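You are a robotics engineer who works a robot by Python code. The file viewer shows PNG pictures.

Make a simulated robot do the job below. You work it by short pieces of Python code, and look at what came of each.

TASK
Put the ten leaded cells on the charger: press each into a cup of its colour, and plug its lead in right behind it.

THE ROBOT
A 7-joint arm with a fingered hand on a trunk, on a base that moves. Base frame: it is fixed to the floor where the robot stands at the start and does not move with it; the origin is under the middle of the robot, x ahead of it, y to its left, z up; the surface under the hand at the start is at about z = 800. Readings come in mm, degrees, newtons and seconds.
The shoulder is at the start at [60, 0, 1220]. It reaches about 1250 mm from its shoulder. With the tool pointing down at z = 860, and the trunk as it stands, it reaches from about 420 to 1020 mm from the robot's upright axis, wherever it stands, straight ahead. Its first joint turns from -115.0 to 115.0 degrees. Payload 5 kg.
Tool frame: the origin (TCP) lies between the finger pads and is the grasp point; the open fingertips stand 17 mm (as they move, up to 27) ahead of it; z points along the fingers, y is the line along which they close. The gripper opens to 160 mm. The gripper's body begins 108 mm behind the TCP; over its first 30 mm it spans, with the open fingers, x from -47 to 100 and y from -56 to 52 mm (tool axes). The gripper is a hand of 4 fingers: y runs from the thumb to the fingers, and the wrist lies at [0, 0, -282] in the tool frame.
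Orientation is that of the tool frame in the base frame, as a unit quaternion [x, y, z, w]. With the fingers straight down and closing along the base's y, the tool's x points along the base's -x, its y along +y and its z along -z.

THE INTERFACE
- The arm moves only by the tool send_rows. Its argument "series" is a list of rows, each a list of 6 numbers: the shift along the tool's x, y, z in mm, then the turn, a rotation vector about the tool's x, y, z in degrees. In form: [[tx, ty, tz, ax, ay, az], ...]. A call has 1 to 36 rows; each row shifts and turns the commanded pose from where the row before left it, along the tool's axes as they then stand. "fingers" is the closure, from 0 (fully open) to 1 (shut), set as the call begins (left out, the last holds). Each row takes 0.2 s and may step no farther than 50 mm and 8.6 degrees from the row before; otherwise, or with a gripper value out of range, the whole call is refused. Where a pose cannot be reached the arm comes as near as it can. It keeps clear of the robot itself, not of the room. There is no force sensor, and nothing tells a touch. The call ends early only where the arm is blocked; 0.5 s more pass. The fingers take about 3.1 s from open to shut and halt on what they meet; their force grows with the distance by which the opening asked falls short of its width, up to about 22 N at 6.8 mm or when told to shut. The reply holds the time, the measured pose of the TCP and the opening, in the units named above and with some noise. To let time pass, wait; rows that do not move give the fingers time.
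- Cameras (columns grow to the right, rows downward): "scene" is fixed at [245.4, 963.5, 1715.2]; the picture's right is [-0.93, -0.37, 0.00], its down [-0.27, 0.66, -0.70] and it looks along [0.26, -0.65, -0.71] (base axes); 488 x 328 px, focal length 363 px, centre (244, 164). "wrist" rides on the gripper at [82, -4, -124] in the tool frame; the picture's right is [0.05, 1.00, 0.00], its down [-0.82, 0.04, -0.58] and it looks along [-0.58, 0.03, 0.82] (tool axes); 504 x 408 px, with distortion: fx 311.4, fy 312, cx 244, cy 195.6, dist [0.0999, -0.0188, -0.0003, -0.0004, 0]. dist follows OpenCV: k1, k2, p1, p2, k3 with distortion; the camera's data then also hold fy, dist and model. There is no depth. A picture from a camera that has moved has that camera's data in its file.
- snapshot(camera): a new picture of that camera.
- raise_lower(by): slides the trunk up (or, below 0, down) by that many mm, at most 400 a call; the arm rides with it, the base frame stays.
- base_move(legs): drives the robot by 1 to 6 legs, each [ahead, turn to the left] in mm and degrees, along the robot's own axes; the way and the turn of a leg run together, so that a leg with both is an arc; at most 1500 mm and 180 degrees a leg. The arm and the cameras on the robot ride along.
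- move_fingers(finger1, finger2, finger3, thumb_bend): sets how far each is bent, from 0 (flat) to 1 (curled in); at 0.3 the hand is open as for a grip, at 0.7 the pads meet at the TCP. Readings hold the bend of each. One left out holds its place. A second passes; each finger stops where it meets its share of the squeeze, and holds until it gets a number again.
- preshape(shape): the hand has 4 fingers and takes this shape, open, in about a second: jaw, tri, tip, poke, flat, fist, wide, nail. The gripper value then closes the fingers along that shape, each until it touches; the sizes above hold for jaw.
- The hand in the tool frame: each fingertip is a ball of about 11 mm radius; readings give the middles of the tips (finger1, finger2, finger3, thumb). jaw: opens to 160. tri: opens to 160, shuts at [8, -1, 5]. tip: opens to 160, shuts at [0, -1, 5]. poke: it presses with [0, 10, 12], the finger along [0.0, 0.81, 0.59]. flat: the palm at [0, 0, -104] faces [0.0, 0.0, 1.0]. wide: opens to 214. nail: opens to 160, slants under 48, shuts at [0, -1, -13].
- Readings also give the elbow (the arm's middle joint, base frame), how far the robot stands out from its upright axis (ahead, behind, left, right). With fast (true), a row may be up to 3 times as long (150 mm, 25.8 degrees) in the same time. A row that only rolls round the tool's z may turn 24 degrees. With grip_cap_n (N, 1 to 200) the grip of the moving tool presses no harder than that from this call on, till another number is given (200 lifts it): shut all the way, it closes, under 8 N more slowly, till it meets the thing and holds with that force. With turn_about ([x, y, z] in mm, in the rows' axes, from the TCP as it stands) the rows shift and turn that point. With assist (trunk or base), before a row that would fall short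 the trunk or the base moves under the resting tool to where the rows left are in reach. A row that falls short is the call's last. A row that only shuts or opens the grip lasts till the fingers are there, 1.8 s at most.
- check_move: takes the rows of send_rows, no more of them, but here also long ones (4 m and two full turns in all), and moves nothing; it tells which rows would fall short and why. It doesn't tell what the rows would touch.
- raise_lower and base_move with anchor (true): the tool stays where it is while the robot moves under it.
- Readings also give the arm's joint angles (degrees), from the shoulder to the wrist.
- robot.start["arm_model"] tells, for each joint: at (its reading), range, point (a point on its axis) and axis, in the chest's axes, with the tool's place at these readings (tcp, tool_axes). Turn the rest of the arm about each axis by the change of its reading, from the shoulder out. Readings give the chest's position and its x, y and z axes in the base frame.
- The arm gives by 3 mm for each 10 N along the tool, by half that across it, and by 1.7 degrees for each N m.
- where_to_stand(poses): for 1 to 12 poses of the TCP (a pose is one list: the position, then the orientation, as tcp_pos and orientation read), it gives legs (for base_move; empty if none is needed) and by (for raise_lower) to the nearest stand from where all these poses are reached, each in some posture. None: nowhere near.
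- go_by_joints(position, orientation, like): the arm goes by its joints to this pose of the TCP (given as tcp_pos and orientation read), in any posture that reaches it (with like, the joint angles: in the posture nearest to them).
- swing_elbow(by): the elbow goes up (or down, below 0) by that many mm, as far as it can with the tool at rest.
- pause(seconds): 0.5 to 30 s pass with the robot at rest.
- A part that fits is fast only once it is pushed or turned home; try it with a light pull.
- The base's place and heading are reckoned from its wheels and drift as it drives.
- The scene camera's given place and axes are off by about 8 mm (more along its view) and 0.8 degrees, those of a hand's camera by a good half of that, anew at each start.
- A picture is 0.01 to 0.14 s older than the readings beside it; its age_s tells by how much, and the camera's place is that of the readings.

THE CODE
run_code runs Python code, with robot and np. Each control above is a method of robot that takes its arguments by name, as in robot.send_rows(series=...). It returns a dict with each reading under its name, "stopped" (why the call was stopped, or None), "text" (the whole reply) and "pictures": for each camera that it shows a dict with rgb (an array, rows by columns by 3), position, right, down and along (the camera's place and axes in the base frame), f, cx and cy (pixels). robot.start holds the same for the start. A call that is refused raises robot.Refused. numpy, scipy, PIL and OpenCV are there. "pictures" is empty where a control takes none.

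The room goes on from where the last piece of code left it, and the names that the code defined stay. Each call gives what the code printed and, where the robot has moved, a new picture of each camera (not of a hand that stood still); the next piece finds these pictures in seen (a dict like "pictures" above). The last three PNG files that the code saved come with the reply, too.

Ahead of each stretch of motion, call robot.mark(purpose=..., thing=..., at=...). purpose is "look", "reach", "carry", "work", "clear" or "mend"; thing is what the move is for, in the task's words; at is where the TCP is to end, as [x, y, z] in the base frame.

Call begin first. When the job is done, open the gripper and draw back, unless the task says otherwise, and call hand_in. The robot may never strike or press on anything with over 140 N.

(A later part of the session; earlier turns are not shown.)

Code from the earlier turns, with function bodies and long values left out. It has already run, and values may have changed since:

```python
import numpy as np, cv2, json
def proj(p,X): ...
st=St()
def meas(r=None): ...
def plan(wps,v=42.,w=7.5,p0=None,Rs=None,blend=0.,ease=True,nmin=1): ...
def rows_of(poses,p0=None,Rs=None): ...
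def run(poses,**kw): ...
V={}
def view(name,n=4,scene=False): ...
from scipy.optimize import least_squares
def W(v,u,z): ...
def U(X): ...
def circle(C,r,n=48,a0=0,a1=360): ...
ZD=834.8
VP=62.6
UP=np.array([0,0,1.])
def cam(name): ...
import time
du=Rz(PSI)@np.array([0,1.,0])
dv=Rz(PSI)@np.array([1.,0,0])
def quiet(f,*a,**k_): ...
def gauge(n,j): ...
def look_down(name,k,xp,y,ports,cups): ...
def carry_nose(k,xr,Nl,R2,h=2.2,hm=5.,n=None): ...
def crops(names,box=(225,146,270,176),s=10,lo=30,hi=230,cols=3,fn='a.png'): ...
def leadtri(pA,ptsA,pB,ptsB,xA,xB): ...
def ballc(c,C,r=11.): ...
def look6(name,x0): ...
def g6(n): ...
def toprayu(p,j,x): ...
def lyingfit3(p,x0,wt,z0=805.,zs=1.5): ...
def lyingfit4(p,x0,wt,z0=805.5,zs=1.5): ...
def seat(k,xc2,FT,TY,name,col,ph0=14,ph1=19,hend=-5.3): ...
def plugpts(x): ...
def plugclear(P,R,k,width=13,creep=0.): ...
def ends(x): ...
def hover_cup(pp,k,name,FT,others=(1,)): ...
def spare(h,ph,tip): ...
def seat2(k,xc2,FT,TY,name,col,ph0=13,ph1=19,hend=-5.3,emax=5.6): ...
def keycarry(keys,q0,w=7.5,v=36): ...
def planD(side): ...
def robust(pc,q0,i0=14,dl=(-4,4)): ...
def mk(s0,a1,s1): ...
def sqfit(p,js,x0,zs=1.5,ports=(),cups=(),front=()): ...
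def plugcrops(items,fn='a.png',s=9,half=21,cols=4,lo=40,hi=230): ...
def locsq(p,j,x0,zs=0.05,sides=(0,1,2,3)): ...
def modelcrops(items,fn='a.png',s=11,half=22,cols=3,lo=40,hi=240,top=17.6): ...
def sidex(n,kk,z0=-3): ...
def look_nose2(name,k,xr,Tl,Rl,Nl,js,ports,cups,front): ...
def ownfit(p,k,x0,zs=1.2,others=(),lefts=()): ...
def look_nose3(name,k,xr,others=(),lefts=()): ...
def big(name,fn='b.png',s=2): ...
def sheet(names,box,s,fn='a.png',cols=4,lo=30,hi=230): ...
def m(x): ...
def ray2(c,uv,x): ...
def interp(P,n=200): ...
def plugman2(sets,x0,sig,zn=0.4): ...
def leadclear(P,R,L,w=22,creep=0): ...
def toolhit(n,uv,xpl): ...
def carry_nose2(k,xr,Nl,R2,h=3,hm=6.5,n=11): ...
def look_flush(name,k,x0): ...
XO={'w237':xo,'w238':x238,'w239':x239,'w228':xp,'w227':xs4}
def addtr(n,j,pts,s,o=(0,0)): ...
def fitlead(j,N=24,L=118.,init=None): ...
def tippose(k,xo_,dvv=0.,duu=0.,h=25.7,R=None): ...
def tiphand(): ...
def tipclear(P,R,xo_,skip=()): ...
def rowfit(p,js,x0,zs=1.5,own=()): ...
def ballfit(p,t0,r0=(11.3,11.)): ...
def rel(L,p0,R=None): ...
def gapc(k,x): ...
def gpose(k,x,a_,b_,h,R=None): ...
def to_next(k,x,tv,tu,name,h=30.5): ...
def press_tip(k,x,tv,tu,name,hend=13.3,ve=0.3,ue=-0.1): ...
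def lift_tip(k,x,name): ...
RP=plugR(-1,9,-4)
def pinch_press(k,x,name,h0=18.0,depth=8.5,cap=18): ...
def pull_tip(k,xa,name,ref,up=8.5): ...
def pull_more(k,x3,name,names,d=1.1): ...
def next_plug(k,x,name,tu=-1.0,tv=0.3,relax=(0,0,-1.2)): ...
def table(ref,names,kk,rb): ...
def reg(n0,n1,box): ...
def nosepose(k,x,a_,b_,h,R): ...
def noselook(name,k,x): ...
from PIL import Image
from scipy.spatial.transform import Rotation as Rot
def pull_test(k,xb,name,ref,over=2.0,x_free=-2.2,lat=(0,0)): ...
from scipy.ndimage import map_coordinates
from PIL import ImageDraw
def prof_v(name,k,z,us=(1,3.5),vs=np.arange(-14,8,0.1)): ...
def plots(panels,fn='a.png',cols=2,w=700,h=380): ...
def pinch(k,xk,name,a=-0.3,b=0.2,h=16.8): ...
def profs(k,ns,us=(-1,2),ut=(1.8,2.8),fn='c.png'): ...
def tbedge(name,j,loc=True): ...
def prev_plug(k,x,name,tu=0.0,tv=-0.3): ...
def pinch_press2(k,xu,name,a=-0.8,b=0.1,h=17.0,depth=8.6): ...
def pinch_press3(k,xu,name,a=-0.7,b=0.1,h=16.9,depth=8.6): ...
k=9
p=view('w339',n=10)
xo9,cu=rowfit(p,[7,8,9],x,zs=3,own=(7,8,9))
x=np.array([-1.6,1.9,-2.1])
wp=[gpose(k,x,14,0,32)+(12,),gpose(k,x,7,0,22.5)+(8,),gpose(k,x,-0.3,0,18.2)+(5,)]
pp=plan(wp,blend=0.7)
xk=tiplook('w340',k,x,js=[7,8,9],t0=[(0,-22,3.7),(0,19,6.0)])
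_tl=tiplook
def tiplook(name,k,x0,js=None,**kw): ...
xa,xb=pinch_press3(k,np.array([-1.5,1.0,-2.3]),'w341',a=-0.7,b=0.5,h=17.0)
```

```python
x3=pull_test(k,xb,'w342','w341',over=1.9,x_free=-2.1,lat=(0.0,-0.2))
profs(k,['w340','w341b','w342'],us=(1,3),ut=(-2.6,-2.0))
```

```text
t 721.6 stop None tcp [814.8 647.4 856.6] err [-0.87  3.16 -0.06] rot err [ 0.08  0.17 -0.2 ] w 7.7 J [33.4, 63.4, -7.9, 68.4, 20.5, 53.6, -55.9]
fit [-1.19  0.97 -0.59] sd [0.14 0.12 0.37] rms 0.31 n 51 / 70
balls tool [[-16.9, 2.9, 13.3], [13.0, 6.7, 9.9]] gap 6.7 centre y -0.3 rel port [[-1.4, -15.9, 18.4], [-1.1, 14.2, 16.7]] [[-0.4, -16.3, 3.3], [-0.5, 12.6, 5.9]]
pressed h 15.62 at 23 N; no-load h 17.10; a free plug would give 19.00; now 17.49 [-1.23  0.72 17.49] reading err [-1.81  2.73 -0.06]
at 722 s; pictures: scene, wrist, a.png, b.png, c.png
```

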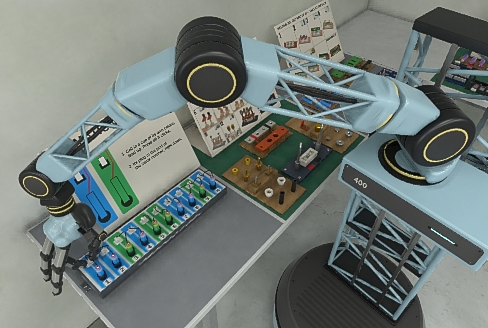

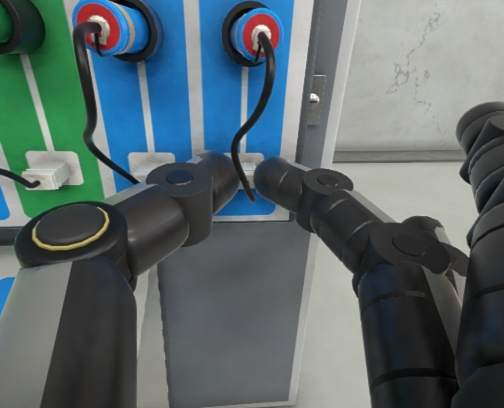

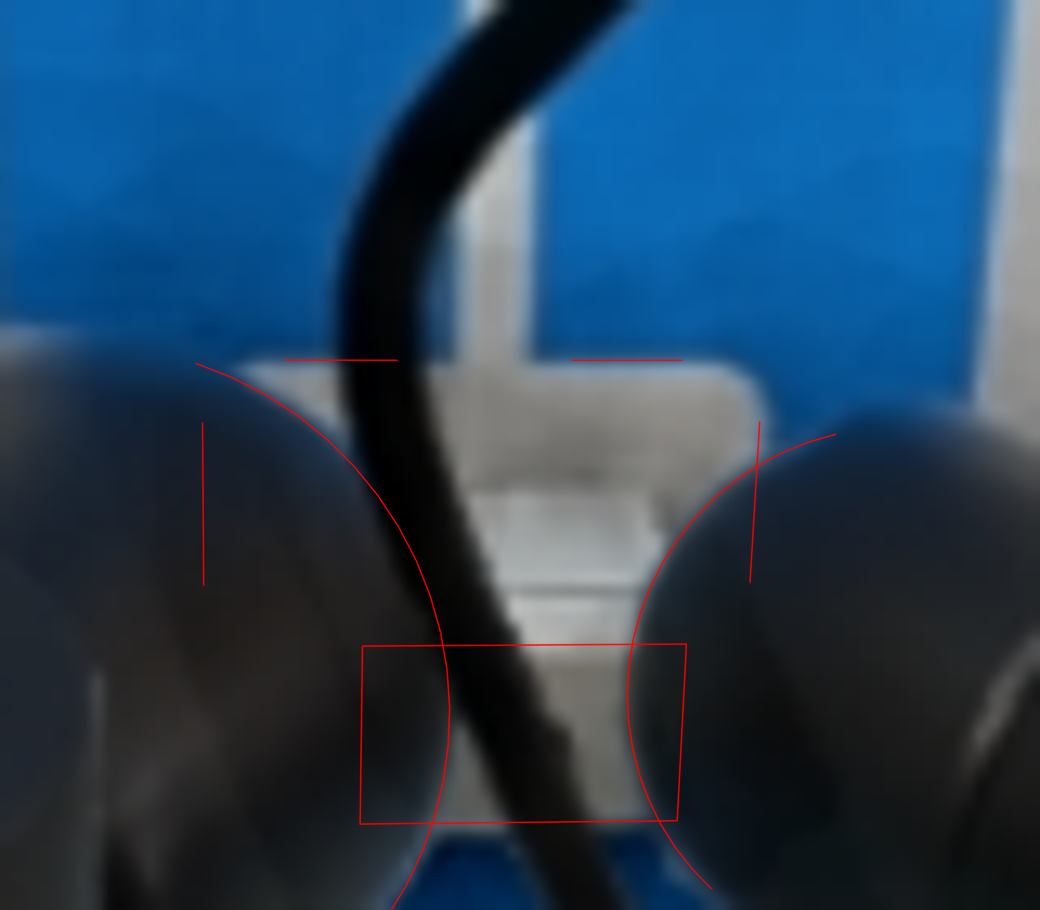

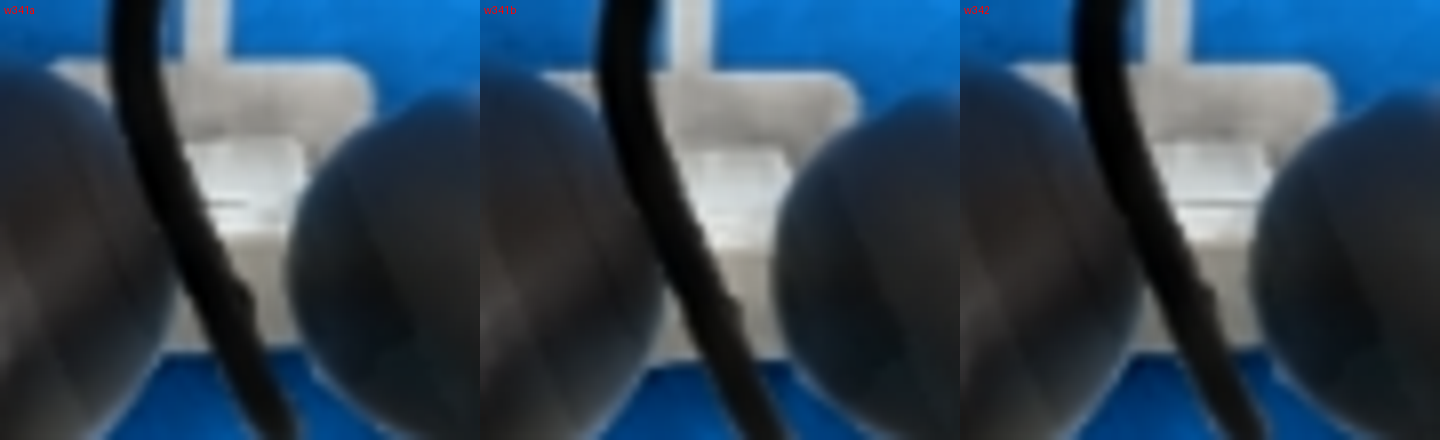

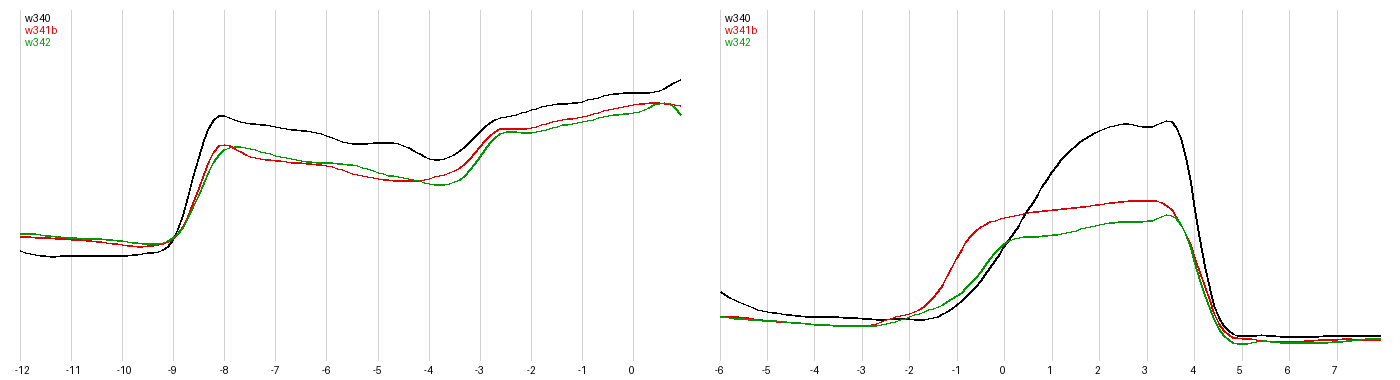

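```python
robot.mark(purpose='clear',thing='plug in port 1',at=[float(v) for v in st.p])
run(rel([(0,0,0)]*4,st.p.copy()),fingers=0.895); time.sleep(0.3)
x6=tiplook('w343',k,np.array([-1.3,1.0,-2.2]),t0=[(0,-22,3.7),(0,18.5,6.0)]); print(gapc(k,x6),st.last['width'],'pull was %.1f N'%((x3[2]-x6[2])/.3),'plug 1',tbedge('w343',9),'plug 3',tbedge('w343',7),U(meas()[0])-U(st.p))
```

```text
t 723.5 stop None tcp [815.1 647.8 858.6] err [-0.57  3.56  1.94] rot err [ 0.08  0.17 -0.2 ] w 15.5 J [33.4, 63.2, -7.9, 68.5, 20.5, 53.7, -55.9]
fit [-1.01  1.32 -2.04] sd [0.1  0.07 0.24] rms 0.36 n 59 / 70
balls tool [[-21.3, 3.3, 12.8], [16.1, 7.8, 8.6]] gap 16.0 centre y -0.49 rel port [[-1.7, -20.6, 19.2], [-1.4, 17.1, 17.3]] [[0.6, -21.6, 4.2], [0.0, 17.8, 6.8]]
[-1.41  0.38 18.94] 15.5 pull was 4.9 N plug 1 (np.float64(3.9980998394895706), 14) plug 3 (np.float64(3.538314403079242), 19) [-1.65  3.2   1.94]
at 724 s; pictures: scene, wrist, a.png
```

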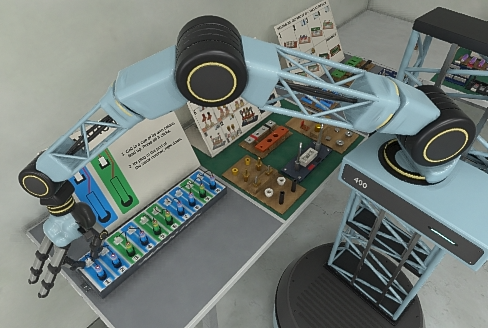

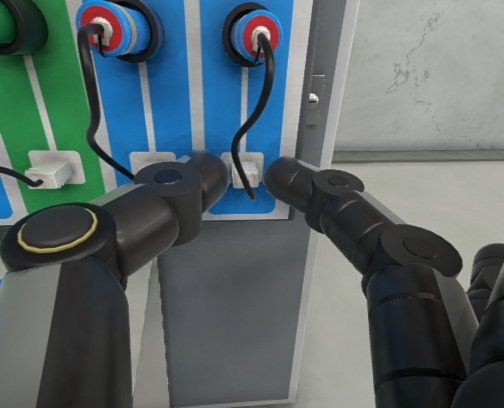

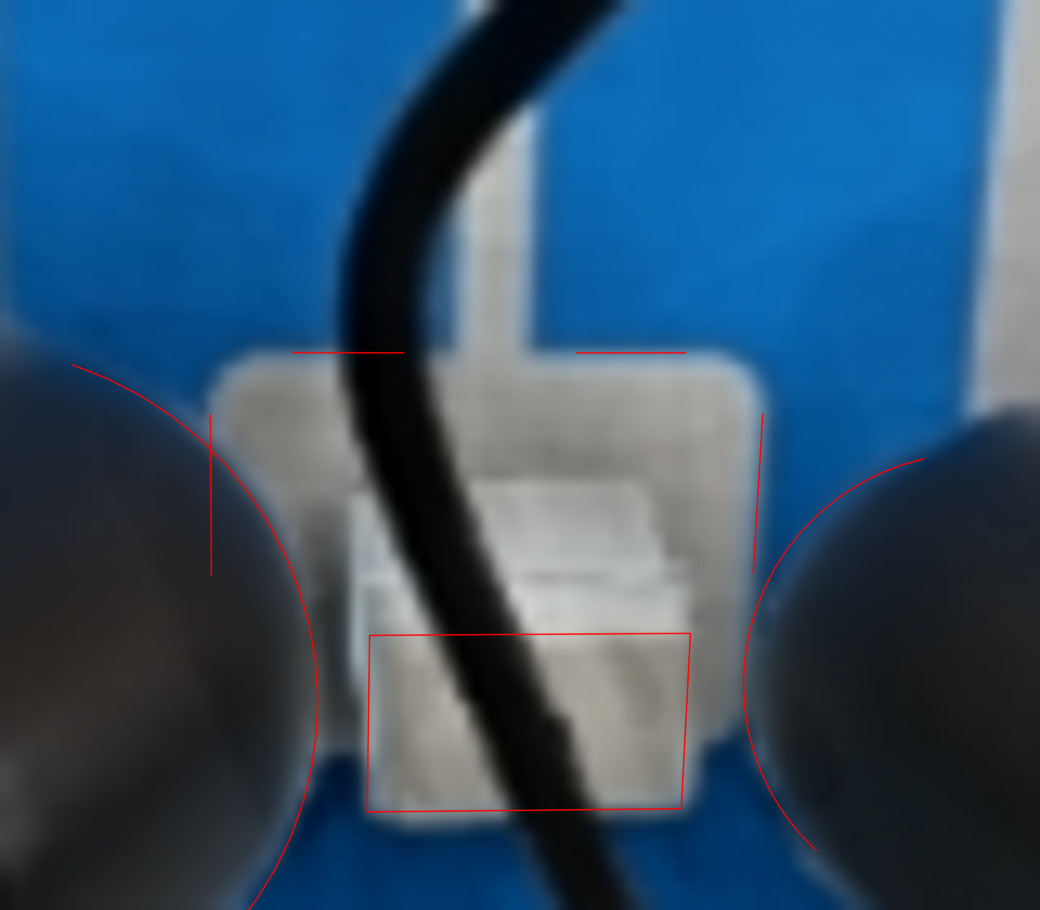

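```python
rays={}
for n in V:
    if n in XO and n[0]=='w' and n[1:4].isdigit() and int(n[1:4])>=256:
        p,R=V[n]['cmd']; u=U(p); kk=int(round(u[1]/46))
        if u[2]>868: continue
        for j in (kk-1,kk,kk+1):
            if 0<=j<=9:
                try:
                    with quiet(): o,d=toprayu(V[n],j,np.array(XO[n],float))
                except TypeError:
                    o,d=toprayu(V[n],j,np.array(XO[n],float))
                except Exception as e: continue
                rays.setdefault(j,{}).setdefault(j-kk,[]).append((n,o,d))
for j in sorted(rays):
    s='cell %d: '%(10-j)
    for side in (-1,0,1):
        if side in rays[j]:
            P=np.array([o+d*(49.5-o[2])/d[2] for n,o,d in rays[j][side]]); sl=np.mean([d[1]/d[2] for n,o,d in rays[j][side]])
            s+=' side %+d n=%d v %.2f u %.2f (sd %.2f) slope %.2f |'%(side,len(P),np.median(P[:,0]),np.median(P[:,1]),P[:,1].std(),sl)
    print(s)
```

```text
cell 10:  side -1 n=5 v 1.07 u 0.21 (sd 0.04) slope 0.30 | side +0 n=12 v 0.76 u 0.05 (sd 0.05) slope -0.13 |
cell 9:  side -1 n=16 v 1.80 u -0.14 (sd 0.05) slope 0.30 | side +0 n=5 v 1.76 u -0.14 (sd 0.04) slope -0.14 | side +1 n=12 v 1.49 u 0.17 (sd 0.03) slope -0.57 |
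cell 8:  side -1 n=10 v 1.34 u 0.67 (sd 0.11) slope 0.30 | side +0 n=16 v 1.25 u 0.42 (sd 0.10) slope -0.14 | side +1 n=5 v 1.24 u 0.36 (sd 0.05) slope -0.58 |
cell 7:  side -1 n=13 v 1.27 u 0.49 (sd 0.07) slope 0.29 | side +0 n=10 v 1.40 u 0.65 (sd 0.14) slope -0.14 | side +1 n=16 v 1.33 u 0.45 (sd 0.08) slope -0.57 |
cell 6:  side -1 n=12 v 1.24 u 0.24 (sd 0.53) slope 0.26 | side +0 n=13 v 1.20 u 0.34 (sd 0.10) slope -0.14 | side +1 n=10 v 1.37 u 0.20 (sd 0.11) slope -0.58 |
cell 5:  side -1 n=10 v 2.13 u -0.19 (sd 0.11) slope 0.33 | side +0 n=12 v 2.00 u 0.04 (sd 0.53) slope -0.17 | side +1 n=13 v 2.01 u 0.22 (sd 0.11) slope -0.57 |
cell 4:  side -1 n=8 v 0.88 u 0.40 (sd 0.08) slope 0.30 | side +0 n=10 v 0.90 u 0.35 (sd 0.20) slope -0.10 | side +1 n=12 v 0.77 u 0.42 (sd 0.54) slope -0.60 |
cell 3:  side -1 n=7 v 1.16 u 0.07 (sd 0.05) slope 0.29 | side +0 n=8 v 1.26 u 0.16 (sd 0.09) slope -0.13 | side +1 n=10 v 1.22 u 0.17 (sd 0.24) slope -0.53 |
cell 2:  side -1 n=5 v 1.34 u 0.27 (sd 0.08) slope 0.30 | side +0 n=7 v 1.34 u 0.18 (sd 0.07) slope -0.14 | side +1 n=8 v 1.46 u 0.22 (sd 0.07) slope -0.57 |
cell 1:  side +0 n=5 v 1.38 u 0.22 (sd 0.14) slope -0.13 | side +1 n=7 v 1.36 u 0.16 (sd 0.05) slope -0.57 |
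at 724 s; pictures: none, as the robot has not moved
```

```python
def rectimg(n,j,z,hw=11,s=20):
    p=V[n]; c=cam(p); x=np.array(XO[n],float); g=np.arange(-hw,hw,1/s)
    vv,uu=np.meshgrid(g+1.2,g,indexing='ij'); O=W(*(x+[0,46*j,ZD+z]))
    X=O+vv[...,None]*dv+uu[...,None]*du
    uv=proj(c,X.reshape(-1,3)); a=np.asarray(p['rgb'],float)
    return np.stack([map_coordinates(a[...,i],[uv[:,1],uv[:,0]],order=3,mode='nearest') for i in range(3)],-1).reshape(len(g),len(g),3)
ims=[]
for side in (-1,1):
    for j in (1,4,5,7):
        ns=[r[0] for r in rays[j][side]][-5:]
        A=np.mean([rectimg(n,j,49.5,s=18) for n in ns],0)
        im=Image.fromarray(np.clip(A*1.2,0,255).astype(np.uint8)); d=ImageDraw.Draw(im); w=im.size[0]
        d.line([w/2,0,w/2,w],fill='yellow'); d.line([0,w/2,w,w/2],fill='yellow')
        for r in (5.55,7): d.ellipse([w/2-r*18,w/2-r*18,w/2+r*18,w/2+r*18],outline='white')
        d.text((4,4),'cell %d side %d %s'%(10-j,side,ns[-1]),fill='white'); ims.append(im)
out=Image.new('RGB',(w*4,w*2))
for i,im in enumerate(ims): out.paste(im,(i%4*w,i//4*w))
out.save('a.png')
```

```text
at 724 s; pictures: a.png
```

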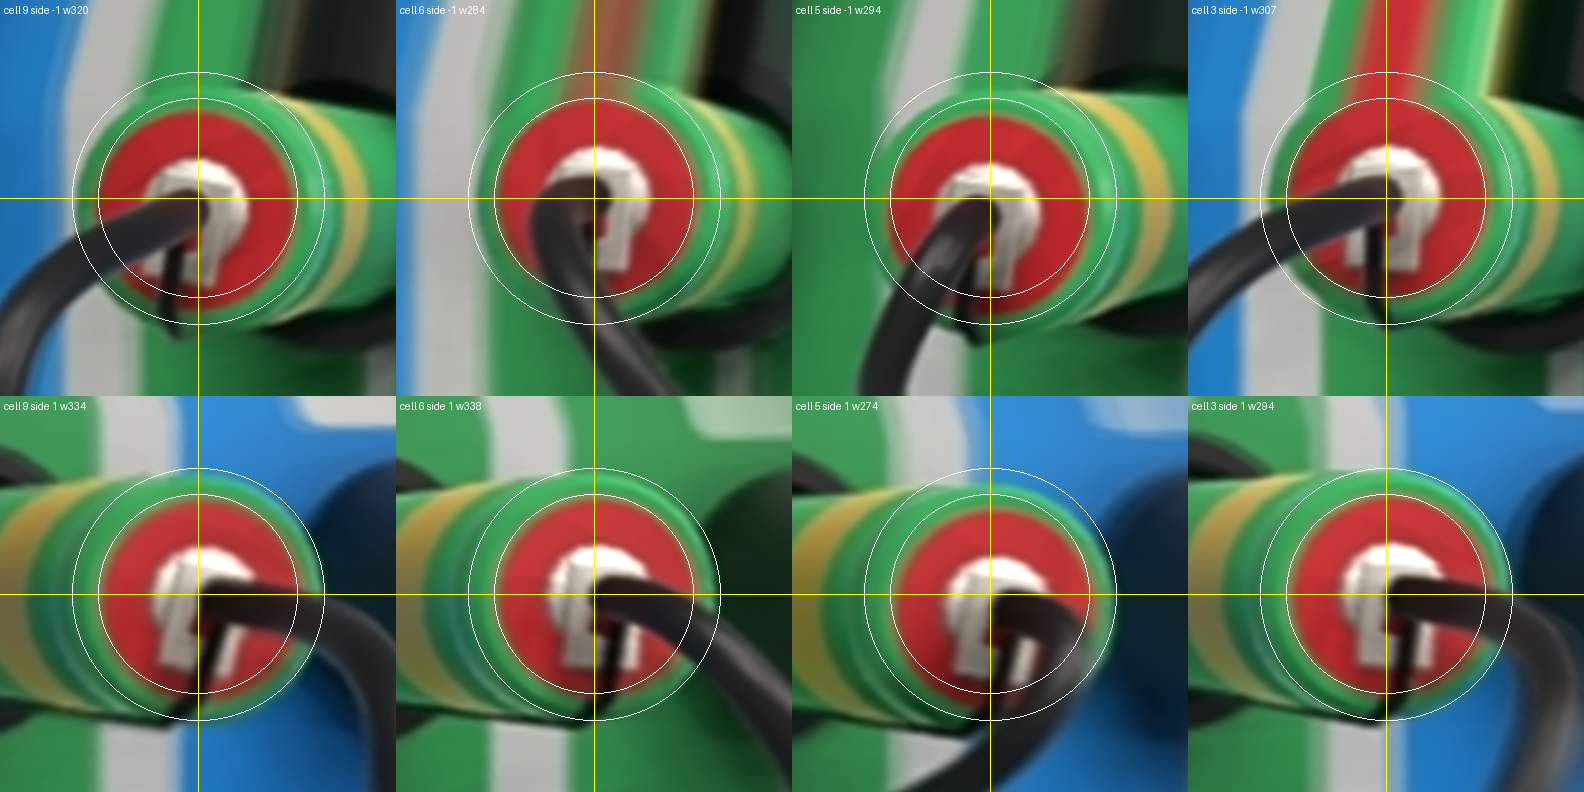

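```python
def deckimg(n,s=4,vr=(-15,85),ur=(-115,115)):
    p=V[n]; c=cam(p); x=np.array(XO[n],float); kk=int(round(U(p['cmd'][0])[1]/46))
    vv,uu=np.meshgrid(np.arange(*vr,1/s),np.arange(*ur,1/s),indexing='ij'); O=W(*(x+[0,46*kk,ZD]))
    uv=proj(c,(O+vv[...,None]*dv+uu[...,None]*du).reshape(-1,3)); a=np.asarray(p['rgb'],float)
    return np.stack([map_coordinates(a[...,i],[uv[:,1],uv[:,0]],order=1) for i in range(3)],-1).reshape(vv.shape+(3,))
A=deckimg('w286',s=6); Image.fromarray(np.clip(A,0,255).astype(np.uint8)).save('a.png')
r=A[int((30+15)*6):int((34+15)*6),:,0].mean(0); d=np.gradient(r); u=np.arange(-115,115,1/6)
print([(round(u[i],1),int(d[i])) for i in range(2,len(d)-2) if abs(d[i])>6 and abs(d[i])>=abs(d[i-1]) and abs(d[i])>abs(d[i+1])])
```

```text
[(np.float64(-93.3), 22), (np.float64(-90.5), -18), (np.float64(-72.2), 18), (np.float64(-65.8), -16), (np.float64(-47.5), 16), (np.float64(-44.5), -17), (np.float64(-26.3), 18), (np.float64(-19.8), -20), (np.float64(-1.5), 14), (np.float64(1.5), -6), (np.float64(19.5), 16), (np.float64(26.0), -16), (np.float64(44.3), 16), (np.float64(47.7), -19), (np.float64(65.8), 14), (np.float64(68.7), -6), (np.float64(69.0), -6), (np.float64(90.3), 19), (np.float64(93.7), -18), (np.float64(112.0), 17)]
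at 724 s; pictures: a.png
```

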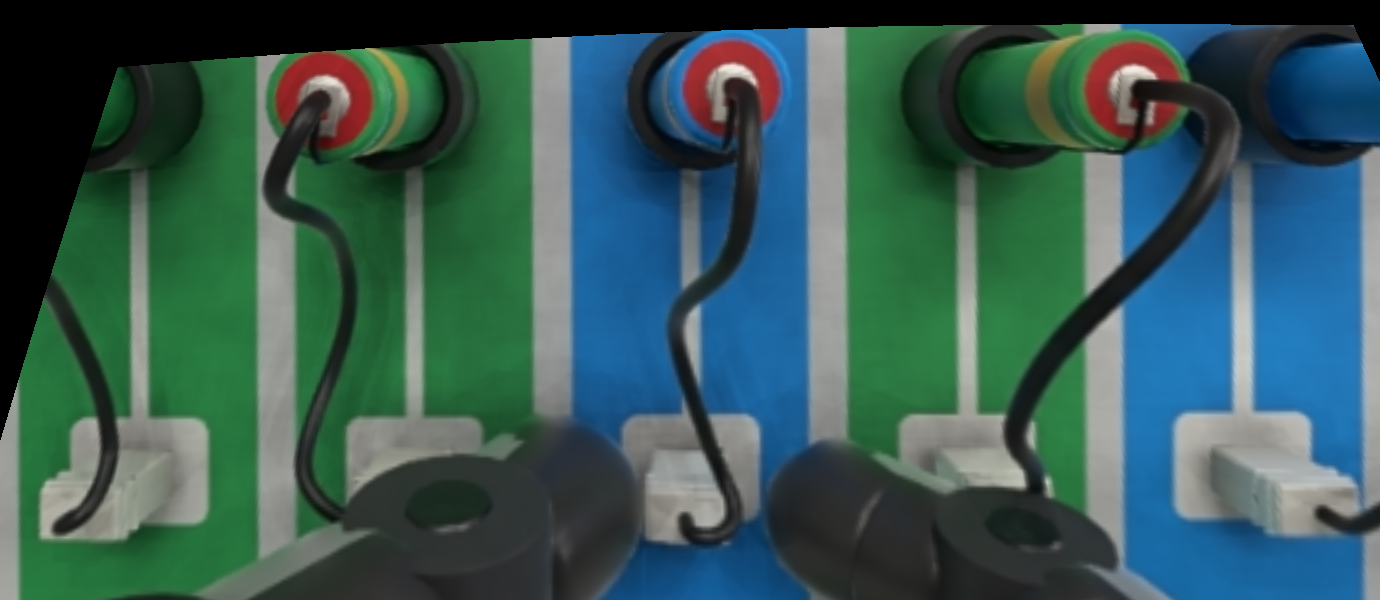

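```python
def campert(c,t,piv):
    Rr=Rot.from_rotvec(np.radians(dv*t[3]+du*t[4]+UP*t[5])).as_matrix(); q=dict(c)
    q['position']=piv+Rr@(c['position']-piv)+dv*t[0]+du*t[1]+UP*t[2]
    for a in ('right','down','along'): q[a]=Rr@c[a]
    return q
def fit6(n):
    p=V[n]; c=cam(p); x=np.array(XO[n],float); kk=int(round(U(p['cmd'][0])[1]/46)); g=np.asarray(p['rgb'],float)[...,0]
    piv=W(*(x+[VP-10,46*kk,ZD])); obs=[]
    def line(P0,dirn,s): 
        uv=proj(c,P0+s[:,None]*dirn)
        if uv[:,0].min()<2 or uv[:,0].max()>501 or uv[:,1].min()<2: return None
        return map_coordinates(g,[uv[:,1],uv[:,0]],order=1)
    for j in range(max(0,kk-2),min(9,kk+2)+1):
        for off,hw,v0 in ((0,1.55,18),(23,3.25,14)):
            if off and j==9: continue
            for v in np.arange(v0,50,2.):
                P0=W(*(x+[v,46*j+off,ZD])); s=np.arange(-hw-3,hw+3.01,0.1); a=line(P0,du,s)
                if a is None: continue
                l,r=a[:8].mean(),a[-8:].mean(); top=a[abs(s)<hw-0.9].min()
                if top<max(l,r)+45 or abs(l-r)>30 or a.min()<0.55*min(l,r)-3: continue
                m=len(s)//2; tp=a[abs(s)<hw-0.5].mean()
                el=np.interp((l+tp)/2,np.maximum.accumulate(a[:m]),s[:m]); er=np.interp((r+tp)/2,np.maximum.accumulate(a[:m:-1]),s[:m:-1])
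                if abs(er-el-2*hw)>0.55: continue
                obs.append((proj(c,P0+du*(el+er)/2),1,46*j+off))
        for u in (-7,-6,-5,-4,4,5,6,7):
            P0=W(*(x+[VP-8.6,46*j+u,ZD])); s=np.arange(-2.6,2.61,0.1); a=line(P0,dv,s)
            if a is None: continue
            l,r=a[:8].mean(),a[-8:].mean()
            if r<l+45 or a.min()<0.55*l-3: continue
            obs.append((proj(c,P0+dv*np.interp((l+r)/2,np.maximum.accumulate(a),s)),0,VP-8.6))
    uv=np.array([o[0] for o in obs]); ax=np.array([o[1] for o in obs]); val=np.array([o[2] for o in obs])
    D=np.array([unproj_(c,q) for q in uv])
    def res(t):
        q=campert(c,t,piv); Dd=D@np.array([q['right'],q['down'],q['along']]); o=U(q['position'])-x; d=np.stack([Dd@dv,Dd@du,Dd[:,2]],1)
        P=o+d*((ZD-o[2])/d[:,2])[:,None]; return np.r_[(P[np.arange(len(P)),ax]-val)/0.08,t/[1,1,1,.6,.6,.6]]
    so=least_squares(res,np.zeros(6),loss='soft_l1'); return campert(c,so.x,piv),so.x,np.median(abs(so.fun[:-6]))*.08,len(obs)
import cv2
def unproj_(c,q):
    K=np.array([[c['f'],0,c['cx']],[0,c.get('fy',c['f']),c['cy']],[0,0,1.]]); r=cv2.undistortPoints(np.array([[q]],float),K,np.array(c['dist'],float))[0,0]; return np.r_[r,1.]
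F6={}; rays6={}
for j in rays:
    for side in rays[j]:
        for n,o,d in rays[j][side]:
            if n not in F6: F6[n]=fit6(n)
            q=F6[n][0]; c=cam(V[n]); dW=dv*d[0]+du*d[1]+UP*d[2]; loc=np.array([dW@c[a] for a in ('right','down','along')]); d2=loc@np.array([q['right'],q['down'],q['along']])
            rays6.setdefault(j,{}).setdefault(side,[]).append((n,U(q['position'])-XO[n]-[0,46*j,ZD],np.array([d2@dv,d2@du,d2[2]])))
for n in list(F6)[::8]: print(n,F6[n][1].round(2),round(F6[n][2],3),F6[n][3])
for j in sorted(rays6):
    s='cell %d: '%(10-j); A=[];b=[]
    for side in (-1,0,1):
        if side in rays6[j]:
            P=np.array([o+d*(49.5-o[2])/d[2] for n,o,d in rays6[j][side]]); sl=np.median([d[1]/d[2] for n,o,d in rays6[j][side]])
            s+=' %+d v %.2f u %.2f (mad %.2f) |'%(side,np.median(P[:,0]),np.median(P[:,1]),np.median(abs(P[:,1]-np.median(P[:,1])))); A.append([1,-sl]); b.append(np.median(P[:,1]))
    r=np.linalg.lstsq(np.array(A),np.array(b),rcond=None)[0]; print(s,' h %.2f u %.2f'%(49.5+r[1],r[0]))
```

```text
w256 [-0.02 -0.16  0.15  0.06  0.09  0.  ] 0.058 194
w314 [ 0.1  -0.13  0.07 -0.16  0.12 -0.02] 0.055 190
w321 [ 0.05 -0.09  0.04 -0.07  0.13 -0.02] 0.08 144
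w327 [ 0.09 -0.05 -0.   -0.39  0.15 -0.  ] 0.046 106
w334 [ 0.28  0.12 -0.47 -0.31  0.   -0.05] 0.05 118
w336b [ 0.01 -0.31  0.03  0.08  0.03  0.07] 0.03 159
w267 [ 0.03 -0.24 -0.28  0.18  0.04 -0.04] 0.042 172
w275 [ 0.06 -0.11 -0.04  0.08  0.14  0.01] 0.055 186
w282 [ 0.2   0.   -0.22 -0.3   0.14  0.12] 0.064 168
w289 [ 0.04 -0.08 -0.14 -0.02 -0.07 -0.12] 0.054 174
w297 [ 0.04 -0.13  0.07 -0.18 -0.   -0.02] 0.051 171
w303b [ 0.21 -0.07 -0.41  0.03  0.15  0.02] 0.043 132
w342 [ 0.2  -0.26 -0.79 -0.36  0.36 -0.01] 0.027 86
cell 10:  -1 v 1.15 u 0.18 (mad 0.05) | +0 v 0.87 u 0.34 (mad 0.01) |  h 49.88 u 0.29
cell 9:  -1 v 1.98 u -0.22 (mad 0.02) | +0 v 1.92 u -0.03 (mad 0.06) | +1 v 1.66 u 0.30 (mad 0.02) |  h 50.10 u -0.07
cell 8:  -1 v 1.39 u 0.35 (mad 0.03) | +0 v 1.44 u 0.48 (mad 0.01) | +1 v 1.42 u 0.49 (mad 0.01) |  h 49.66 u 0.42
cell 7:  -1 v 1.51 u 0.33 (mad 0.02) | +0 v 1.42 u 0.29 (mad 0.04) | +1 v 1.51 u 0.53 (mad 0.03) |  h 49.73 u 0.35
cell 6:  -1 v 1.60 u 0.15 (mad 0.02) | +0 v 1.46 u 0.12 (mad 0.02) | +1 v 1.35 u -0.09 (mad 0.02) |  h 49.21 u 0.10
cell 5:  -1 v 1.96 u -0.09 (mad 0.02) | +0 v 2.35 u -0.02 (mad 0.02) | +1 v 2.28 u -0.01 (mad 0.02) |  h 49.59 u -0.05
cell 4:  -1 v 0.86 u 0.35 (mad 0.02) | +0 v 0.89 u 0.41 (mad 0.01) | +1 v 1.15 u 0.39 (mad 0.03) |  h 49.55 u 0.38
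cell 3:  -1 v 1.45 u 0.18 (mad 0.02) | +0 v 1.26 u 0.17 (mad 0.01) | +1 v 1.30 u 0.18 (mad 0.02) |  h 49.50 u 0.18
cell 2:  -1 v 1.86 u 0.42 (mad 0.03) | +0 v 1.62 u 0.22 (mad 0.01) | +1 v 1.44 u 0.17 (mad 0.02) |  h 49.21 u 0.31
cell 1:  +0 v 1.95 u 0.33 (mad 0.04) | +1 v 1.65 u 0.03 (mad 0.01) |  h 48.82 u 0.42
at 724 s; pictures: none, as the robot has not moved
```

```python
hr={}
for n in ['w237','w238','w239','w240','w241','w245','w246','w248','w249','w308','w317','w330','w299','w288','w281','w271']:
    p=V[n]; kk=int(round(U(p['cmd'][0])[1]/46))
    try:
        if n not in XO: XO[n]=rowfit(p,[j for j in range(kk-2,kk+3) if 0<=j<=9],np.array([-1.5,2,-2.3]),zs=3,own=tuple(range(10)))[0]
        F6[n]=fit6(n)
    except Exception as e: print(n,e); continue
    q=F6[n][0]; c=cam(p); x=np.array(XO[n],float); out=[]
    for j in range(max(0,kk-2),min(9,kk+2)+1):
        uv=proj(c,circle(W(*(x+[1.3,46*j,ZD+49.5])),5.6,12))
        if uv[:,0].min()<2 or uv[:,0].max()>501 or uv[:,1].min()<0.5: continue
        o,d=toprayu(p,j,x); dW=dv*d[0]+du*d[1]+UP*d[2]; loc=np.array([dW@c[a] for a in ('right','down','along')]); d2=loc@np.array([q['right'],q['down'],q['along']])
        o=U(q['position'])-x-[0,46*j,ZD]; d=np.array([d2@dv,d2@du,d2[2]]); P=o+d*(49.5-o[2])/d[2]
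        hr.setdefault(j,[]).append((n,d[1]/d[2],P[1],P[0]))
for j in sorted(hr):
    L=hr[j]+[('pass%+d'%s,np.median([d[1]/d[2] for n,o,d in rays6[j][s]]),np.median([(o+d*(49.5-o[2])/d[2])[1] for n,o,d in rays6[j][s]]),0) for s in rays6[j]]
    A=np.array([[1,-l[1]] for l in L]); b=np.array([l[2] for l in L]); r=np.linalg.lstsq(A,b,rcond=None)[0]
    print('cell %d h %.2f  rms %.2f'%(10-j,49.5+r[1],np.std(A@r-b)),[(l[0],round(l[1],2),round(l[2],2)) for l in sorted(L,key=lambda l:l[1])])
```

```text
cell 10 h 49.81  rms 0.03 [('pass+0', np.float64(-0.13), np.float64(0.34)), ('w330', np.float64(-0.13), np.float64(0.33)), ('w241', np.float64(-0.09), np.float64(0.25)), ('pass-1', np.float64(0.3), np.float64(0.18)), ('w239', np.float64(0.48), np.float64(0.12))]
cell 9 h 50.10  rms 0.10 [('pass+1', np.float64(-0.56), np.float64(0.3)), ('w330', np.float64(-0.53), np.float64(0.29)), ('w241', np.float64(-0.48), np.float64(0.05)), ('w249', np.float64(-0.15), np.float64(-0.21)), ('pass+0', np.float64(-0.14), np.float64(-0.03)), ('w246', np.float64(-0.11), np.float64(-0.2)), ('w239', np.float64(0.24), np.float64(-0.35)), ('w317', np.float64(0.28), np.float64(-0.24)), ('pass-1', np.float64(0.31), np.float64(-0.22))]
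cell 8 h 49.53  rms 0.06 [('w249', np.float64(-0.58), np.float64(0.34)), ('pass+1', np.float64(-0.58), np.float64(0.49)), ('w246', np.float64(-0.5), np.float64(0.44)), ('pass+0', np.float64(-0.14), np.float64(0.48)), ('w317', np.float64(-0.13), np.float64(0.47)), ('w239', np.float64(-0.01), np.float64(0.44)), ('pass-1', np.float64(0.3), np.float64(0.35))]
cell 7 h 49.76  rms 0.06 [('pass+1', np.float64(-0.58), np.float64(0.53)), ('w317', np.float64(-0.54), np.float64(0.52)), ('w239', np.float64(-0.25), np.float64(0.5)), ('pass+0', np.float64(-0.15), np.float64(0.29)), ('pass-1', np.float64(0.3), np.float64(0.33))]
cell 6 h 49.22  rms 0.07 [('pass+1', np.float64(-0.58), np.float64(-0.09)), ('w239', np.float64(-0.49), np.float64(0.12)), ('pass+0', np.float64(-0.14), np.float64(0.12)), ('w271', np.float64(-0.13), np.float64(0.09)), ('pass-1', np.float64(0.28), np.float64(0.15)), ('w238', np.float64(0.3), np.float64(0.31))]
cell 5 h 49.57  rms 0.03 [('pass+1', np.float64(-0.58), np.float64(-0.01)), ('w271', np.float64(-0.53), np.float64(-0.02)), ('w281', np.float64(-0.15), np.float64(-0.03)), ('pass+0', np.float64(-0.15), np.float64(-0.02)), ('w238', np.float64(0.06), np.float64(0.01)), ('pass-1', np.float64(0.34), np.float64(-0.09)), ('w308', np.float64(0.39), np.float64(-0.09))]
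cell 4 h 49.57  rms 0.08 [('pass+1', np.float64(-0.6), np.float64(0.39)), ('w281', np.float64(-0.56), np.float64(0.35)), ('w238', np.float64(-0.19), np.float64(0.59)), ('w288', np.float64(-0.13), np.float64(0.46)), ('pass+0', np.float64(-0.09), np.float64(0.41)), ('w308', np.float64(0.14), np.float64(0.36)), ('w299', np.float64(0.28), np.float64(0.31)), ('pass-1', np.float64(0.3), np.float64(0.35))]
cell 3 h 49.54  rms 0.04 [('w288', np.float64(-0.53), np.float64(0.2)), ('pass+1', np.float64(-0.53), np.float64(0.18)), ('w238', np.float64(-0.43), np.float64(0.26)), ('pass+0', np.float64(-0.13), np.float64(0.17)), ('w299', np.float64(-0.13), np.float64(0.12)), ('w308', np.float64(-0.1), np.float64(0.25)), ('pass-1', np.float64(0.3), np.float64(0.18))]
cell 2 h 49.24  rms 0.04 [('w238', np.float64(-0.67), np.float64(0.18)), ('pass+1', np.float64(-0.56), np.float64(0.17)), ('w299', np.float64(-0.53), np.float64(0.13)), ('w308', np.float64(-0.35), np.float64(0.25)), ('pass+0', np.float64(-0.14), np.float64(0.22)), ('pass-1', np.float64(0.31), np.float64(0.42))]
cell 1 h 48.85  rms 0.01 [('w308', np.float64(-0.59), np.float64(0.04)), ('pass+1', np.float64(-0.57), np.float64(0.03)), ('pass+0', np.float64(-0.13), np.float64(0.33))]
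at 724 s; pictures: none, as the robot has not moved
```

```python
for n in V:
    if 'cmd' in V[n] and n[0]=='w' and n[1:4].rstrip('ab').isdigit() and int(n[1:4].rstrip('ab'))<238:
        p,R=V[n]['cmd']; u=U(p)
        if -40<u[0]<130 and -60<u[1]<470 and u[2]>835: print(n,u.round(0).astype(int).tolist(),V[n]['width'],end=' | ')
```

```text
w16 [2, -5, 925] 6.3 | w17 [2, -4, 898] 6.3 | w18 [3, -3, 883] 6.2 | w19 [3, -3, 875] 4.5 | w20 [3, -3, 872] 4.5 | w21 [3, -3, 870] 4.5 | w22 [3, -3, 874] 4.2 | w23 [3, -3, 873] 23.9 | w24 [38, -32, 935] 23.9 | w25 [48, -37, 865] 23.9 | w26 [49, -37, 853] 0.0 | w27 [49, -37, 853] 0.0 | w28 [37, -31, 845] 21.8 | w29 [39, -32, 840] 0.0 | w30 [55, -6, 876] 0.0 | w31 [61, 0, 867] 0.0 | w32 [60, 2, 860] 0.0 | w33 [59, 1, 863] 0.0 | w34 [60, 1, 866] 0.0 | w35 [60, 1, 856] 0.0 | w36 [60, 2, 850] 0.0 | w37 [60, 2, 861] 0.0 | w38 [63, 3, 858] 20.9 | w39 [62, 3, 849] 3.6 | w40 [62, 3, 842] 3.0 | w41 [62, 3, 842] 3.0 | w42 [62, 3, 840] 3.4 | w43 [62, 3, 849] 1.7 | w44 [62, 3, 849] 22.2 | w48 [0, 44, 935] 5.7 | w49 [5, 45, 898] 5.7 | w50 [4, 45, 872] 3.4 | w51 [4, 45, 870] 3.5 | w52 [4, 45, 868] 2.5 | w53 [4, 45, 874] 2.2 | w54 [4, 45, 873] 22.6 | w55 [58, 48, 935] 22.5 | w56 [62, 51, 853] 22.5 | w57 [62, 51, 852] 2.4 | w58 [55, 52, 854] 1.2 | w59 [57, 50, 848] 1.4 | w60 [58, 49, 844] 1.4 | w61 [59, 50, 841] 1.3 | w62 [59, 50, 839] 1.4 | w63 [59, 50, 847] 0.2 | w64 [59, 50, 849] 0.0 | w65 [59, 50, 849] 24.1 | w74 [0, 90, 935] 4.8 | w75 [4, 91, 897] 4.8 | w76 [2, 91, 872] 3.2 | w77 [2, 91, 878] 3.1 | w78 [60, 88, 932] 22.5 | w79 [60, 87, 856] 12.9 | w80 [60, 87, 853] 4.2 | w81 [63, 95, 855] 3.8 | w82 [63, 96, 842] 4.0 | w83 [63, 95, 839] 3.9 | w84 [63, 95, 849] 2.7 | w85 [63, 95, 849] 23.4 | w94 [0, 136, 935] 5.2 | w95 [4, 137, 898] 5.2 | w96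 [2, 137, 872] 3.1 | w97 [2, 137, 878] 3.1 | w98 [55, 146, 932] 22.2 | w99 [55, 152, 857] 12.6 | w100 [55, 151, 854] 3.4 | w101 [63, 140, 856] 3.5 | w102 [63, 140, 838] 8.0 | w103 [63, 140, 852] 3.2 | w104 [63, 139, 853] 2.2 | w105 [63, 140, 848] 2.7 | w106 [63, 142, 848] 3.2 | w107 [63, 142, 840] 3.6 | w108 [62, 142, 838] 3.5 | w109 [62, 141, 848] 1.1 | w110 [62, 141, 848] 23.4 | w117 [0, 182, 935] 6.6 | w118 [2, 183, 896] 6.6 | w119 [1, 184, 872] 3.9 | w120 [1, 184, 878] 3.9 | w121 [1, 184, 896] 3.9 | w122 [2, 185, 870] 3.9 | w123 [2, 185, 878] 3.5 | w124 [53, 181, 932] 22.8 | w125 [52, 184, 854] 14.0 | w126 [51, 184, 851] 3.2 | w127 [63, 187, 855] 3.2 | w128 [63, 186, 853] 3.2 | w129 [63, 186, 849] 2.6 | w130 [62, 186, 838] 3.0 | w131 [62, 186, 848] 1.5 | w132 [62, 186, 848] 23.0 | w133 [60, 208, 950] 22.7 | w134 [60, 208, 950] 22.7 | w137 [0, 228, 935] 5.2 | w138 [1, 230, 898] 4.8 | w139 [2, 230, 872] 2.4 | w140 [2, 230, 879] 2.3 | w141 [2, 230, 877] 2.3 | w142 [2, 230, 881] 2.3 | w143 [2, 230, 872] 2.1 | w144 [2, 230, 870] 2.1 | w145 [2, 230, 878] 2.3 | w146 [2, 230, 879] 2.0 | w147 [2, 230, 879] 2.0 | w148 [2, 230, 872] 2.0 | w149 [2, 230, 878] 2.0 | w150 [66, 221, 932] 22.8 | w151 [67, 222, 854] 12.7 | w152 [65, 223, 851] 3.7 | w153 [63, 233, 854] 3.4 | w154 [62, 233, 852] 3.4 | w155 [63, 233, 849] 2.7 | w156 [63, 233, 838] 2.6 | w157 [63, 233, 847] 0.7 | w158 [63, 233, 847] 23.2 | w159 [0, 187, 914] 22.7 | w160 [1, 189, 879] 22.7 | w161 [0, 189, 878] 4.2 | w162 [0, 189, 868] 4.8 | w163 [0, 189, 878] 2.2 | w164 [0, 189, 878] 23.4 | w167 [0, 274, 935] 5.8 | w168 [0, 279, 897] 5.8 | w169 [0, 278, 871] 3.2 | w170 [0, 278, 876] 3.2 | w171 [0, 278, 870] 3.5 | w172 [0, 278, 875] 3.4 | w173 [0, 278, 874] 22.4 | w174 [66, 261, 932] 22.3 | w175 [72, 261, 854] 11.9 | w176 [74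, 260, 850] 3.7 | w177 [62, 281, 855] 3.7 | w178 [62, 279, 852] 3.7 | w179 [62, 280, 848] 3.0 | w180 [63, 280, 836] 3.7 | w181 [63, 280, 846] 2.1 | w182 [63, 280, 846] 23.2 | w185 [0, 320, 935] 6.0 | w186 [1, 323, 895] 6.0 | w187 [2, 322, 868] 3.5 | w188 [2, 322, 873] 3.5 | w189 [2, 322, 873] 22.5 | w190 [62, 305, 932] 22.3 | w191 [64, 306, 854] 11.7 | w192 [64, 306, 850] 3.4 | w193 [63, 326, 853] 3.2 | w194 [62, 325, 850] 3.2 | w195 [62, 325, 847] 3.2 | w196 [61, 325, 836] 3.7 | w197 [61, 325, 845] 2.1 | w198 [61, 325, 845] 23.2 | w201 [0, 366, 935] 6.2 | w202 [1, 368, 896] 6.2 | w203 [1, 368, 870] 3.5 | w204 [1, 368, 874] 3.5 | w205 [1, 368, 874] 21.6 | w206 [68, 366, 932] 21.6 | w207 [68, 369, 853] 12.1 | w208 [68, 369, 853] 12.1 | w209 [74, 368, 850] 11.2 | w210 [75, 367, 852] 17.3 | w211 [76, 367, 851] 17.1 | w212 [76, 367, 850] 1.3 | w213 [61, 373, 854] 1.2 | w214 [61, 373, 851] 1.2 | w215 [61, 373, 851] 1.2 | w216 [61, 373, 847] 1.1 | w217 [62, 374, 836] 2.0 | w219 [62, 374, 845] 1.3 | w220 [62, 374, 845] 23.1 | w223 [0, 412, 935] 7.5 | w224 [1, 414, 896] 5.1 | w225 [1, 414, 869] 2.8 | w226 [1, 414, 874] 2.8 | w227 [1, 414, 873] 22.1 | w228 [68, 422, 914] 22.1 | w229 [75, 424, 851] 13.8 | w230 [76, 424, 849] 3.2 | w231 [61, 418, 854] 3.0 | w232 [61, 418, 851] 3.0 | w233 [60, 419, 847] 3.0 | w234 [61, 419, 837] 4.3 | w235 [61, 419, 845] 3.2 | w236 [61, 419, 844] 11.0 | w237 [75, 380, 932] 10.0 |
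at 724 s; pictures: none, as the robot has not moved
```

```python
import re
num=lambda n:int(re.match(r'w(\d+)',n).group(1))
TS={}
t0_=time.time()
for n in V:
    if not re.match(r'w\d+',n) or 'cmd' not in V[n] or not 44<=num(n)<238: continue
    p=V[n]; u=U(p['cmd'][0])
    if not(-40<u[0]<130 and -60<u[1]<470 and u[2]>835): continue
    if u[0]>30 and u[2]<900 and p['width']<10: continue
    kk=int(np.clip(round(u[1]/46),0,9)); c=cam(p)
    try:
        x=np.array(XO[n],float) if n in XO else quiet(rowfit,p,[j for j in range(kk-2,kk+3) if 0<=j<=9],np.array([-1.5,2,-2.5]),zs=4,own=tuple(range(10)))[0]
        XO.setdefault(n,x); F6[n]=fit6(n)
    except Exception as e: continue
    q,t,md,no=F6[n]
    if md>0.09 or no<60: continue
    red=p['rgb']@np.array([.6,-.3,-.3])
    for j in range(max(0,kk-3),min(9,kk+1)+1):
        uv=proj(c,circle(W(*(x+[1.3,46*j,ZD+49.5])),5.6,12))
        if uv[:,0].min()<2 or uv[:,0].max()>501 or uv[:,1].min()<0.5 or uv[:,1].max()>400: continue
        uv=proj(c,circle(W(*(x+[1.3,46*j,ZD+49.5])),4.3,24))
        if np.mean(map_coordinates(red,uv[:,::-1].T,order=1)>30)<0.55: continue
        o,d=toprayu(p,j,x); dW=dv*d[0]+du*d[1]+UP*d[2]; loc=np.array([dW@c[a] for a in ('right','down','along')]); d2=loc@np.array([q['right'],q['down'],q['along']])
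        o=U(q['position'])-x-[0,46*j,ZD]; d=np.array([d2@dv,d2@du,d2[2]]); P=o+d*(49.5-o[2])/d[2]
        TS.setdefault(j,[]).append((n,d[0]/d[2],d[1]/d[2],P[0],P[1]))
print(time.time()-t0_)
for j in sorted(TS):
    print('cell',10-j)
    print('   '+'; '.join('%s sv%.2f su%.2f v%.2f u%.2f'%t for t in TS[j]))
```

```text
20.751397132873535
cell 10
   w44 sv-0.23 su-0.10 v0.81 u0.28; w48 sv-0.86 su0.70 v0.60 u0.45; w55 sv-0.13 su0.22 v1.11 u0.02; w56 sv-0.20 su0.36 v0.68 u0.26; w65 sv-0.26 su0.41 v0.69 u0.28
cell 9
   w55 sv-0.14 su-0.04 v2.41 u-0.49; w56 sv-0.22 su-0.12 v1.99 u-0.24; w65 sv-0.27 su-0.10 v1.81 u-0.16; w79 sv-0.23 su0.31 v2.21 u-0.24; w85 sv-0.19 su0.36 v1.88 u-0.24; w98 sv-0.16 su0.58 v1.96 u-0.38
cell 8
   w78 sv-0.11 su-0.15 v1.26 u0.59; w79 sv-0.22 su-0.18 v1.43 u0.65; w85 sv-0.18 su-0.17 v1.16 u0.55; w94 sv-0.88 su0.64 v1.55 u0.59; w98 sv-0.15 su0.31 v1.24 u0.63; w99 sv-0.27 su0.65 v1.27 u0.56; w124 sv-0.15 su0.44 v1.31 u0.46
cell 7
   w98 sv-0.16 su0.04 v1.41 u0.60; w99 sv-0.27 su0.16 v1.40 u0.51; w124 sv-0.15 su0.18 v1.44 u0.40; w125 sv0.23 su0.30 v1.38 u0.38; w132 sv-0.21 su0.35 v1.25 u0.42
cell 6
   w124 sv-0.16 su-0.09 v2.24 u1.02; w125 sv0.22 su-0.10 v1.91 u0.96; w132 sv-0.22 su-0.19 v1.99 u1.01; w133 sv-0.11 su0.06 v2.29 u0.73; w151 sv-0.15 su0.47 v2.23 u0.42; w158 sv-0.23 su0.38 v2.04 u0.44; w159 sv-0.44 su0.28 v2.81 u0.33; w160 sv-0.59 su0.30 v2.59 u0.38; w164 sv-0.60 su0.31 v1.67 u-0.01
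cell 5
   w151 sv-0.15 su-0.00 v2.36 u-0.19; w158 sv-0.23 su-0.15 v1.99 u-0.15; w159 sv-0.43 su-0.01 v2.56 u-0.33; w160 sv-0.59 su-0.07 v2.21 u-0.27; w161 sv-0.60 su-0.07 v2.26 u-0.22; w163 sv-0.61 su-0.07 v2.33 u-0.19; w164 sv-0.60 su-0.07 v2.24 u-0.20; w175 sv-0.84 su1.49 v2.77 u-0.54; w182 sv-0.17 su0.40 v2.26 u-0.21
cell 4
   w175 sv-0.80 su0.58 v0.70 u0.36; w182 sv-0.16 su-0.12 v0.57 u0.44; w191 sv-0.14 su0.66 v0.68 u0.25
cell 3
   w191 sv-0.15 su0.16 v1.32 u0.02; w210 sv-0.67 su0.25 v0.87 u0.25; w220 sv-0.17 su0.44 v1.04 u0.29
cell 2
   w207 sv-0.29 su-0.32 v1.57 u0.35; w208 sv-0.29 su-0.32 v1.56 u0.35; w210 sv-0.68 su-0.56 v1.19 u0.21; w220 sv-0.17 su-0.09 v1.29 u0.27
cell 1
   w236 sv-0.04 su-0.11 v1.59 u0.30
at 724 s; pictures: none, as the robot has not moved
```

```python
x=np.array([-1.4,1.6,-2.0])
wp=[gpose(9,x,9,0.3,25)+(7,),gpose(9,x,19,0,42)+(15,),gpose(9,x,18,-5,75)+(28,),gpose(9,x,8,-25,110)+(36,)]
pp=plan(wp,blend=0.7)
pp2=plan([(W(20,320,1005),RP,36),(W(-10,225,1040),RP,36)],p0=pp[-1][0],Rs=pp[-1][1],blend=0.8)
print([min(tipclear(P,R,x,skip=(9,)).values()) for P,R in pp])
t=robot.check_move(series=rows_of(pp+pp2))['text']; print(t); assert 'every row is in reach' in t
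robot.mark(purpose='clear',thing='the charger, with all ten cells and plugs in',at=[float(v) for v in pp2[-1][0]])
run(pp); run(pp2,fingers=0.0); time.sleep(0.5)
p=view('w344',n=10,scene=True)
Image.fromarray(np.clip(p['rgb'],0,255).astype(np.uint8)).resize((1512,1224),Image.LANCZOS).save('b.png')
Image.fromarray(np.clip(p['scene']['rgb'],0,255).astype(np.uint8)).resize((1464,984),Image.LANCZOS).save('a.png'); print(st.last['width'])
```

```text
Traceback (most recent call last):
  File "code555", line 5, in <module>
    print([min(tipclear(P,R,x,skip=(9,)).values()) for P,R in pp])
               ~~~~~~~~^^^^^^^^^^^^^^^^^
  File "code428", line 12, in tipclear
    X=U(P+HT[:,:3]@R.T)-xo_; r=HT[:,3]; d={'sign':(wedge(X,-66,357)-r).min()}
                                                   ~~~~~^^^^^^^^^^^
  File "code101", line 11, in wedge
    f=(v0+(X[:,2]-800)*TS-X[:,0])*np.cos(np.radians(29)); d=np.stack([f,np.maximum(u0-X[:,1],X[:,1]-u1),X[:,2]-1062,X[:,0]-322],1)
          ~~~~~~~~~~~~^~~
TypeError: unsupported operand type(s) for *: 'float' and 'dict'
at 724 s; pictures: none, as the robot has not moved
```

```python
TSER=TS; TS=np.tan(np.radians(29))
x=np.array([-1.4,1.6,-2.0])
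print(gapc(9,x), U(st.p), W(*U(st.p)), st.p)
wp=[gpose(9,x,9,0.3,25)+(7,),gpose(9,x,19,0,42)+(15,),gpose(9,x,18,-5,75)+(28,),gpose(9,x,8,-25,110)+(36,)]
pp=plan(wp,blend=0.7)
pp2=plan([(W(20,320,1005),RP,36),(W(-10,225,1040),RP,36)],p0=pp[-1][0],Rs=pp[-1][1],blend=0.8)
cl=[min(tipclear(P,R,x,skip=(9,)).values()) for P,R in pp]; print(cl,[U(P).round(0).tolist() for P,R in pp+pp2])
assert min(cl)>3 and np.allclose(W(*U(st.p)),st.p,atol=0.01)
t=robot.check_move(series=rows_of(pp+pp2))['text']; print(t); assert 'every row is in reach' in t
robot.mark(purpose='clear',thing='the charger, with all ten cells and plugs in',at=[float(v) for v in pp2[-1][0]])
run(pp); run(pp2,fingers=0.0); time.sleep(0.5)
p=view('w344',n=10,scene=True)
Image.fromarray(np.clip(p['rgb'],0,255).astype(np.uint8)).resize((1512,1224),Image.LANCZOS).save('b.png')
Image.fromarray(np.clip(p['scene']['rgb'],0,255).astype(np.uint8)).resize((1464,984),Image.LANCZOS).save('a.png'); print(st.last['width'])
```

```text
[-1.02  0.09 18.9 ] [ 60.96 415.73 856.66] [815.67 644.24 856.66] [815.67 644.24 856.66]
[7.1, 10.4, 16.1, 25.5, 41.9, 64.7, 73.5] [[63.0, 416.0, 858.0], [69.0, 416.0, 862.0], [75.0, 416.0, 870.0], [80.0, 414.0, 886.0], [79.0, 409.0, 909.0], [73.0, 397.0, 937.0], [70.0, 391.0, 948.0], [64.0, 382.0, 955.0], [49.0, 361.0, 972.0], [34.0, 340.0, 989.0], [21.0, 317.0, 1003.0], [11.0, 291.0, 1016.0], [2.0, 264.0, 1026.0], [-7.0, 236.0, 1036.0], [-10.0, 225.0, 1040.0]]
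every row is in reach
fingertips at the last pose, as now bent (base frame): [[704.0, 612.0, 1069.0], [694.0, 505.0, 1036.0], [760.0, 592.0, 1060.0], [681.0, 468.0, 1036.0]]
t 725.9 stop None tcp [815.3 618.7 949.5] err [-1.16  1.11  1.75] rot err [ 0.08  0.17 -0.2 ] w 15.9 J [34.7, 55.2, -8.3, 72.4, 18.9, 58.0, -56.3]
t 728.0 stop None tcp [ 688.1  485.  1040.9] err [-0.9   0.03  0.9 ] rot err [-0.05  0.07 -0.22] w 130.7 J [37.7, 32.5, -9.7, 103.4, 18.2, 50.6, -64.3]
130.7
at 728 s; pictures: scene, wrist, b.png, a.png
```

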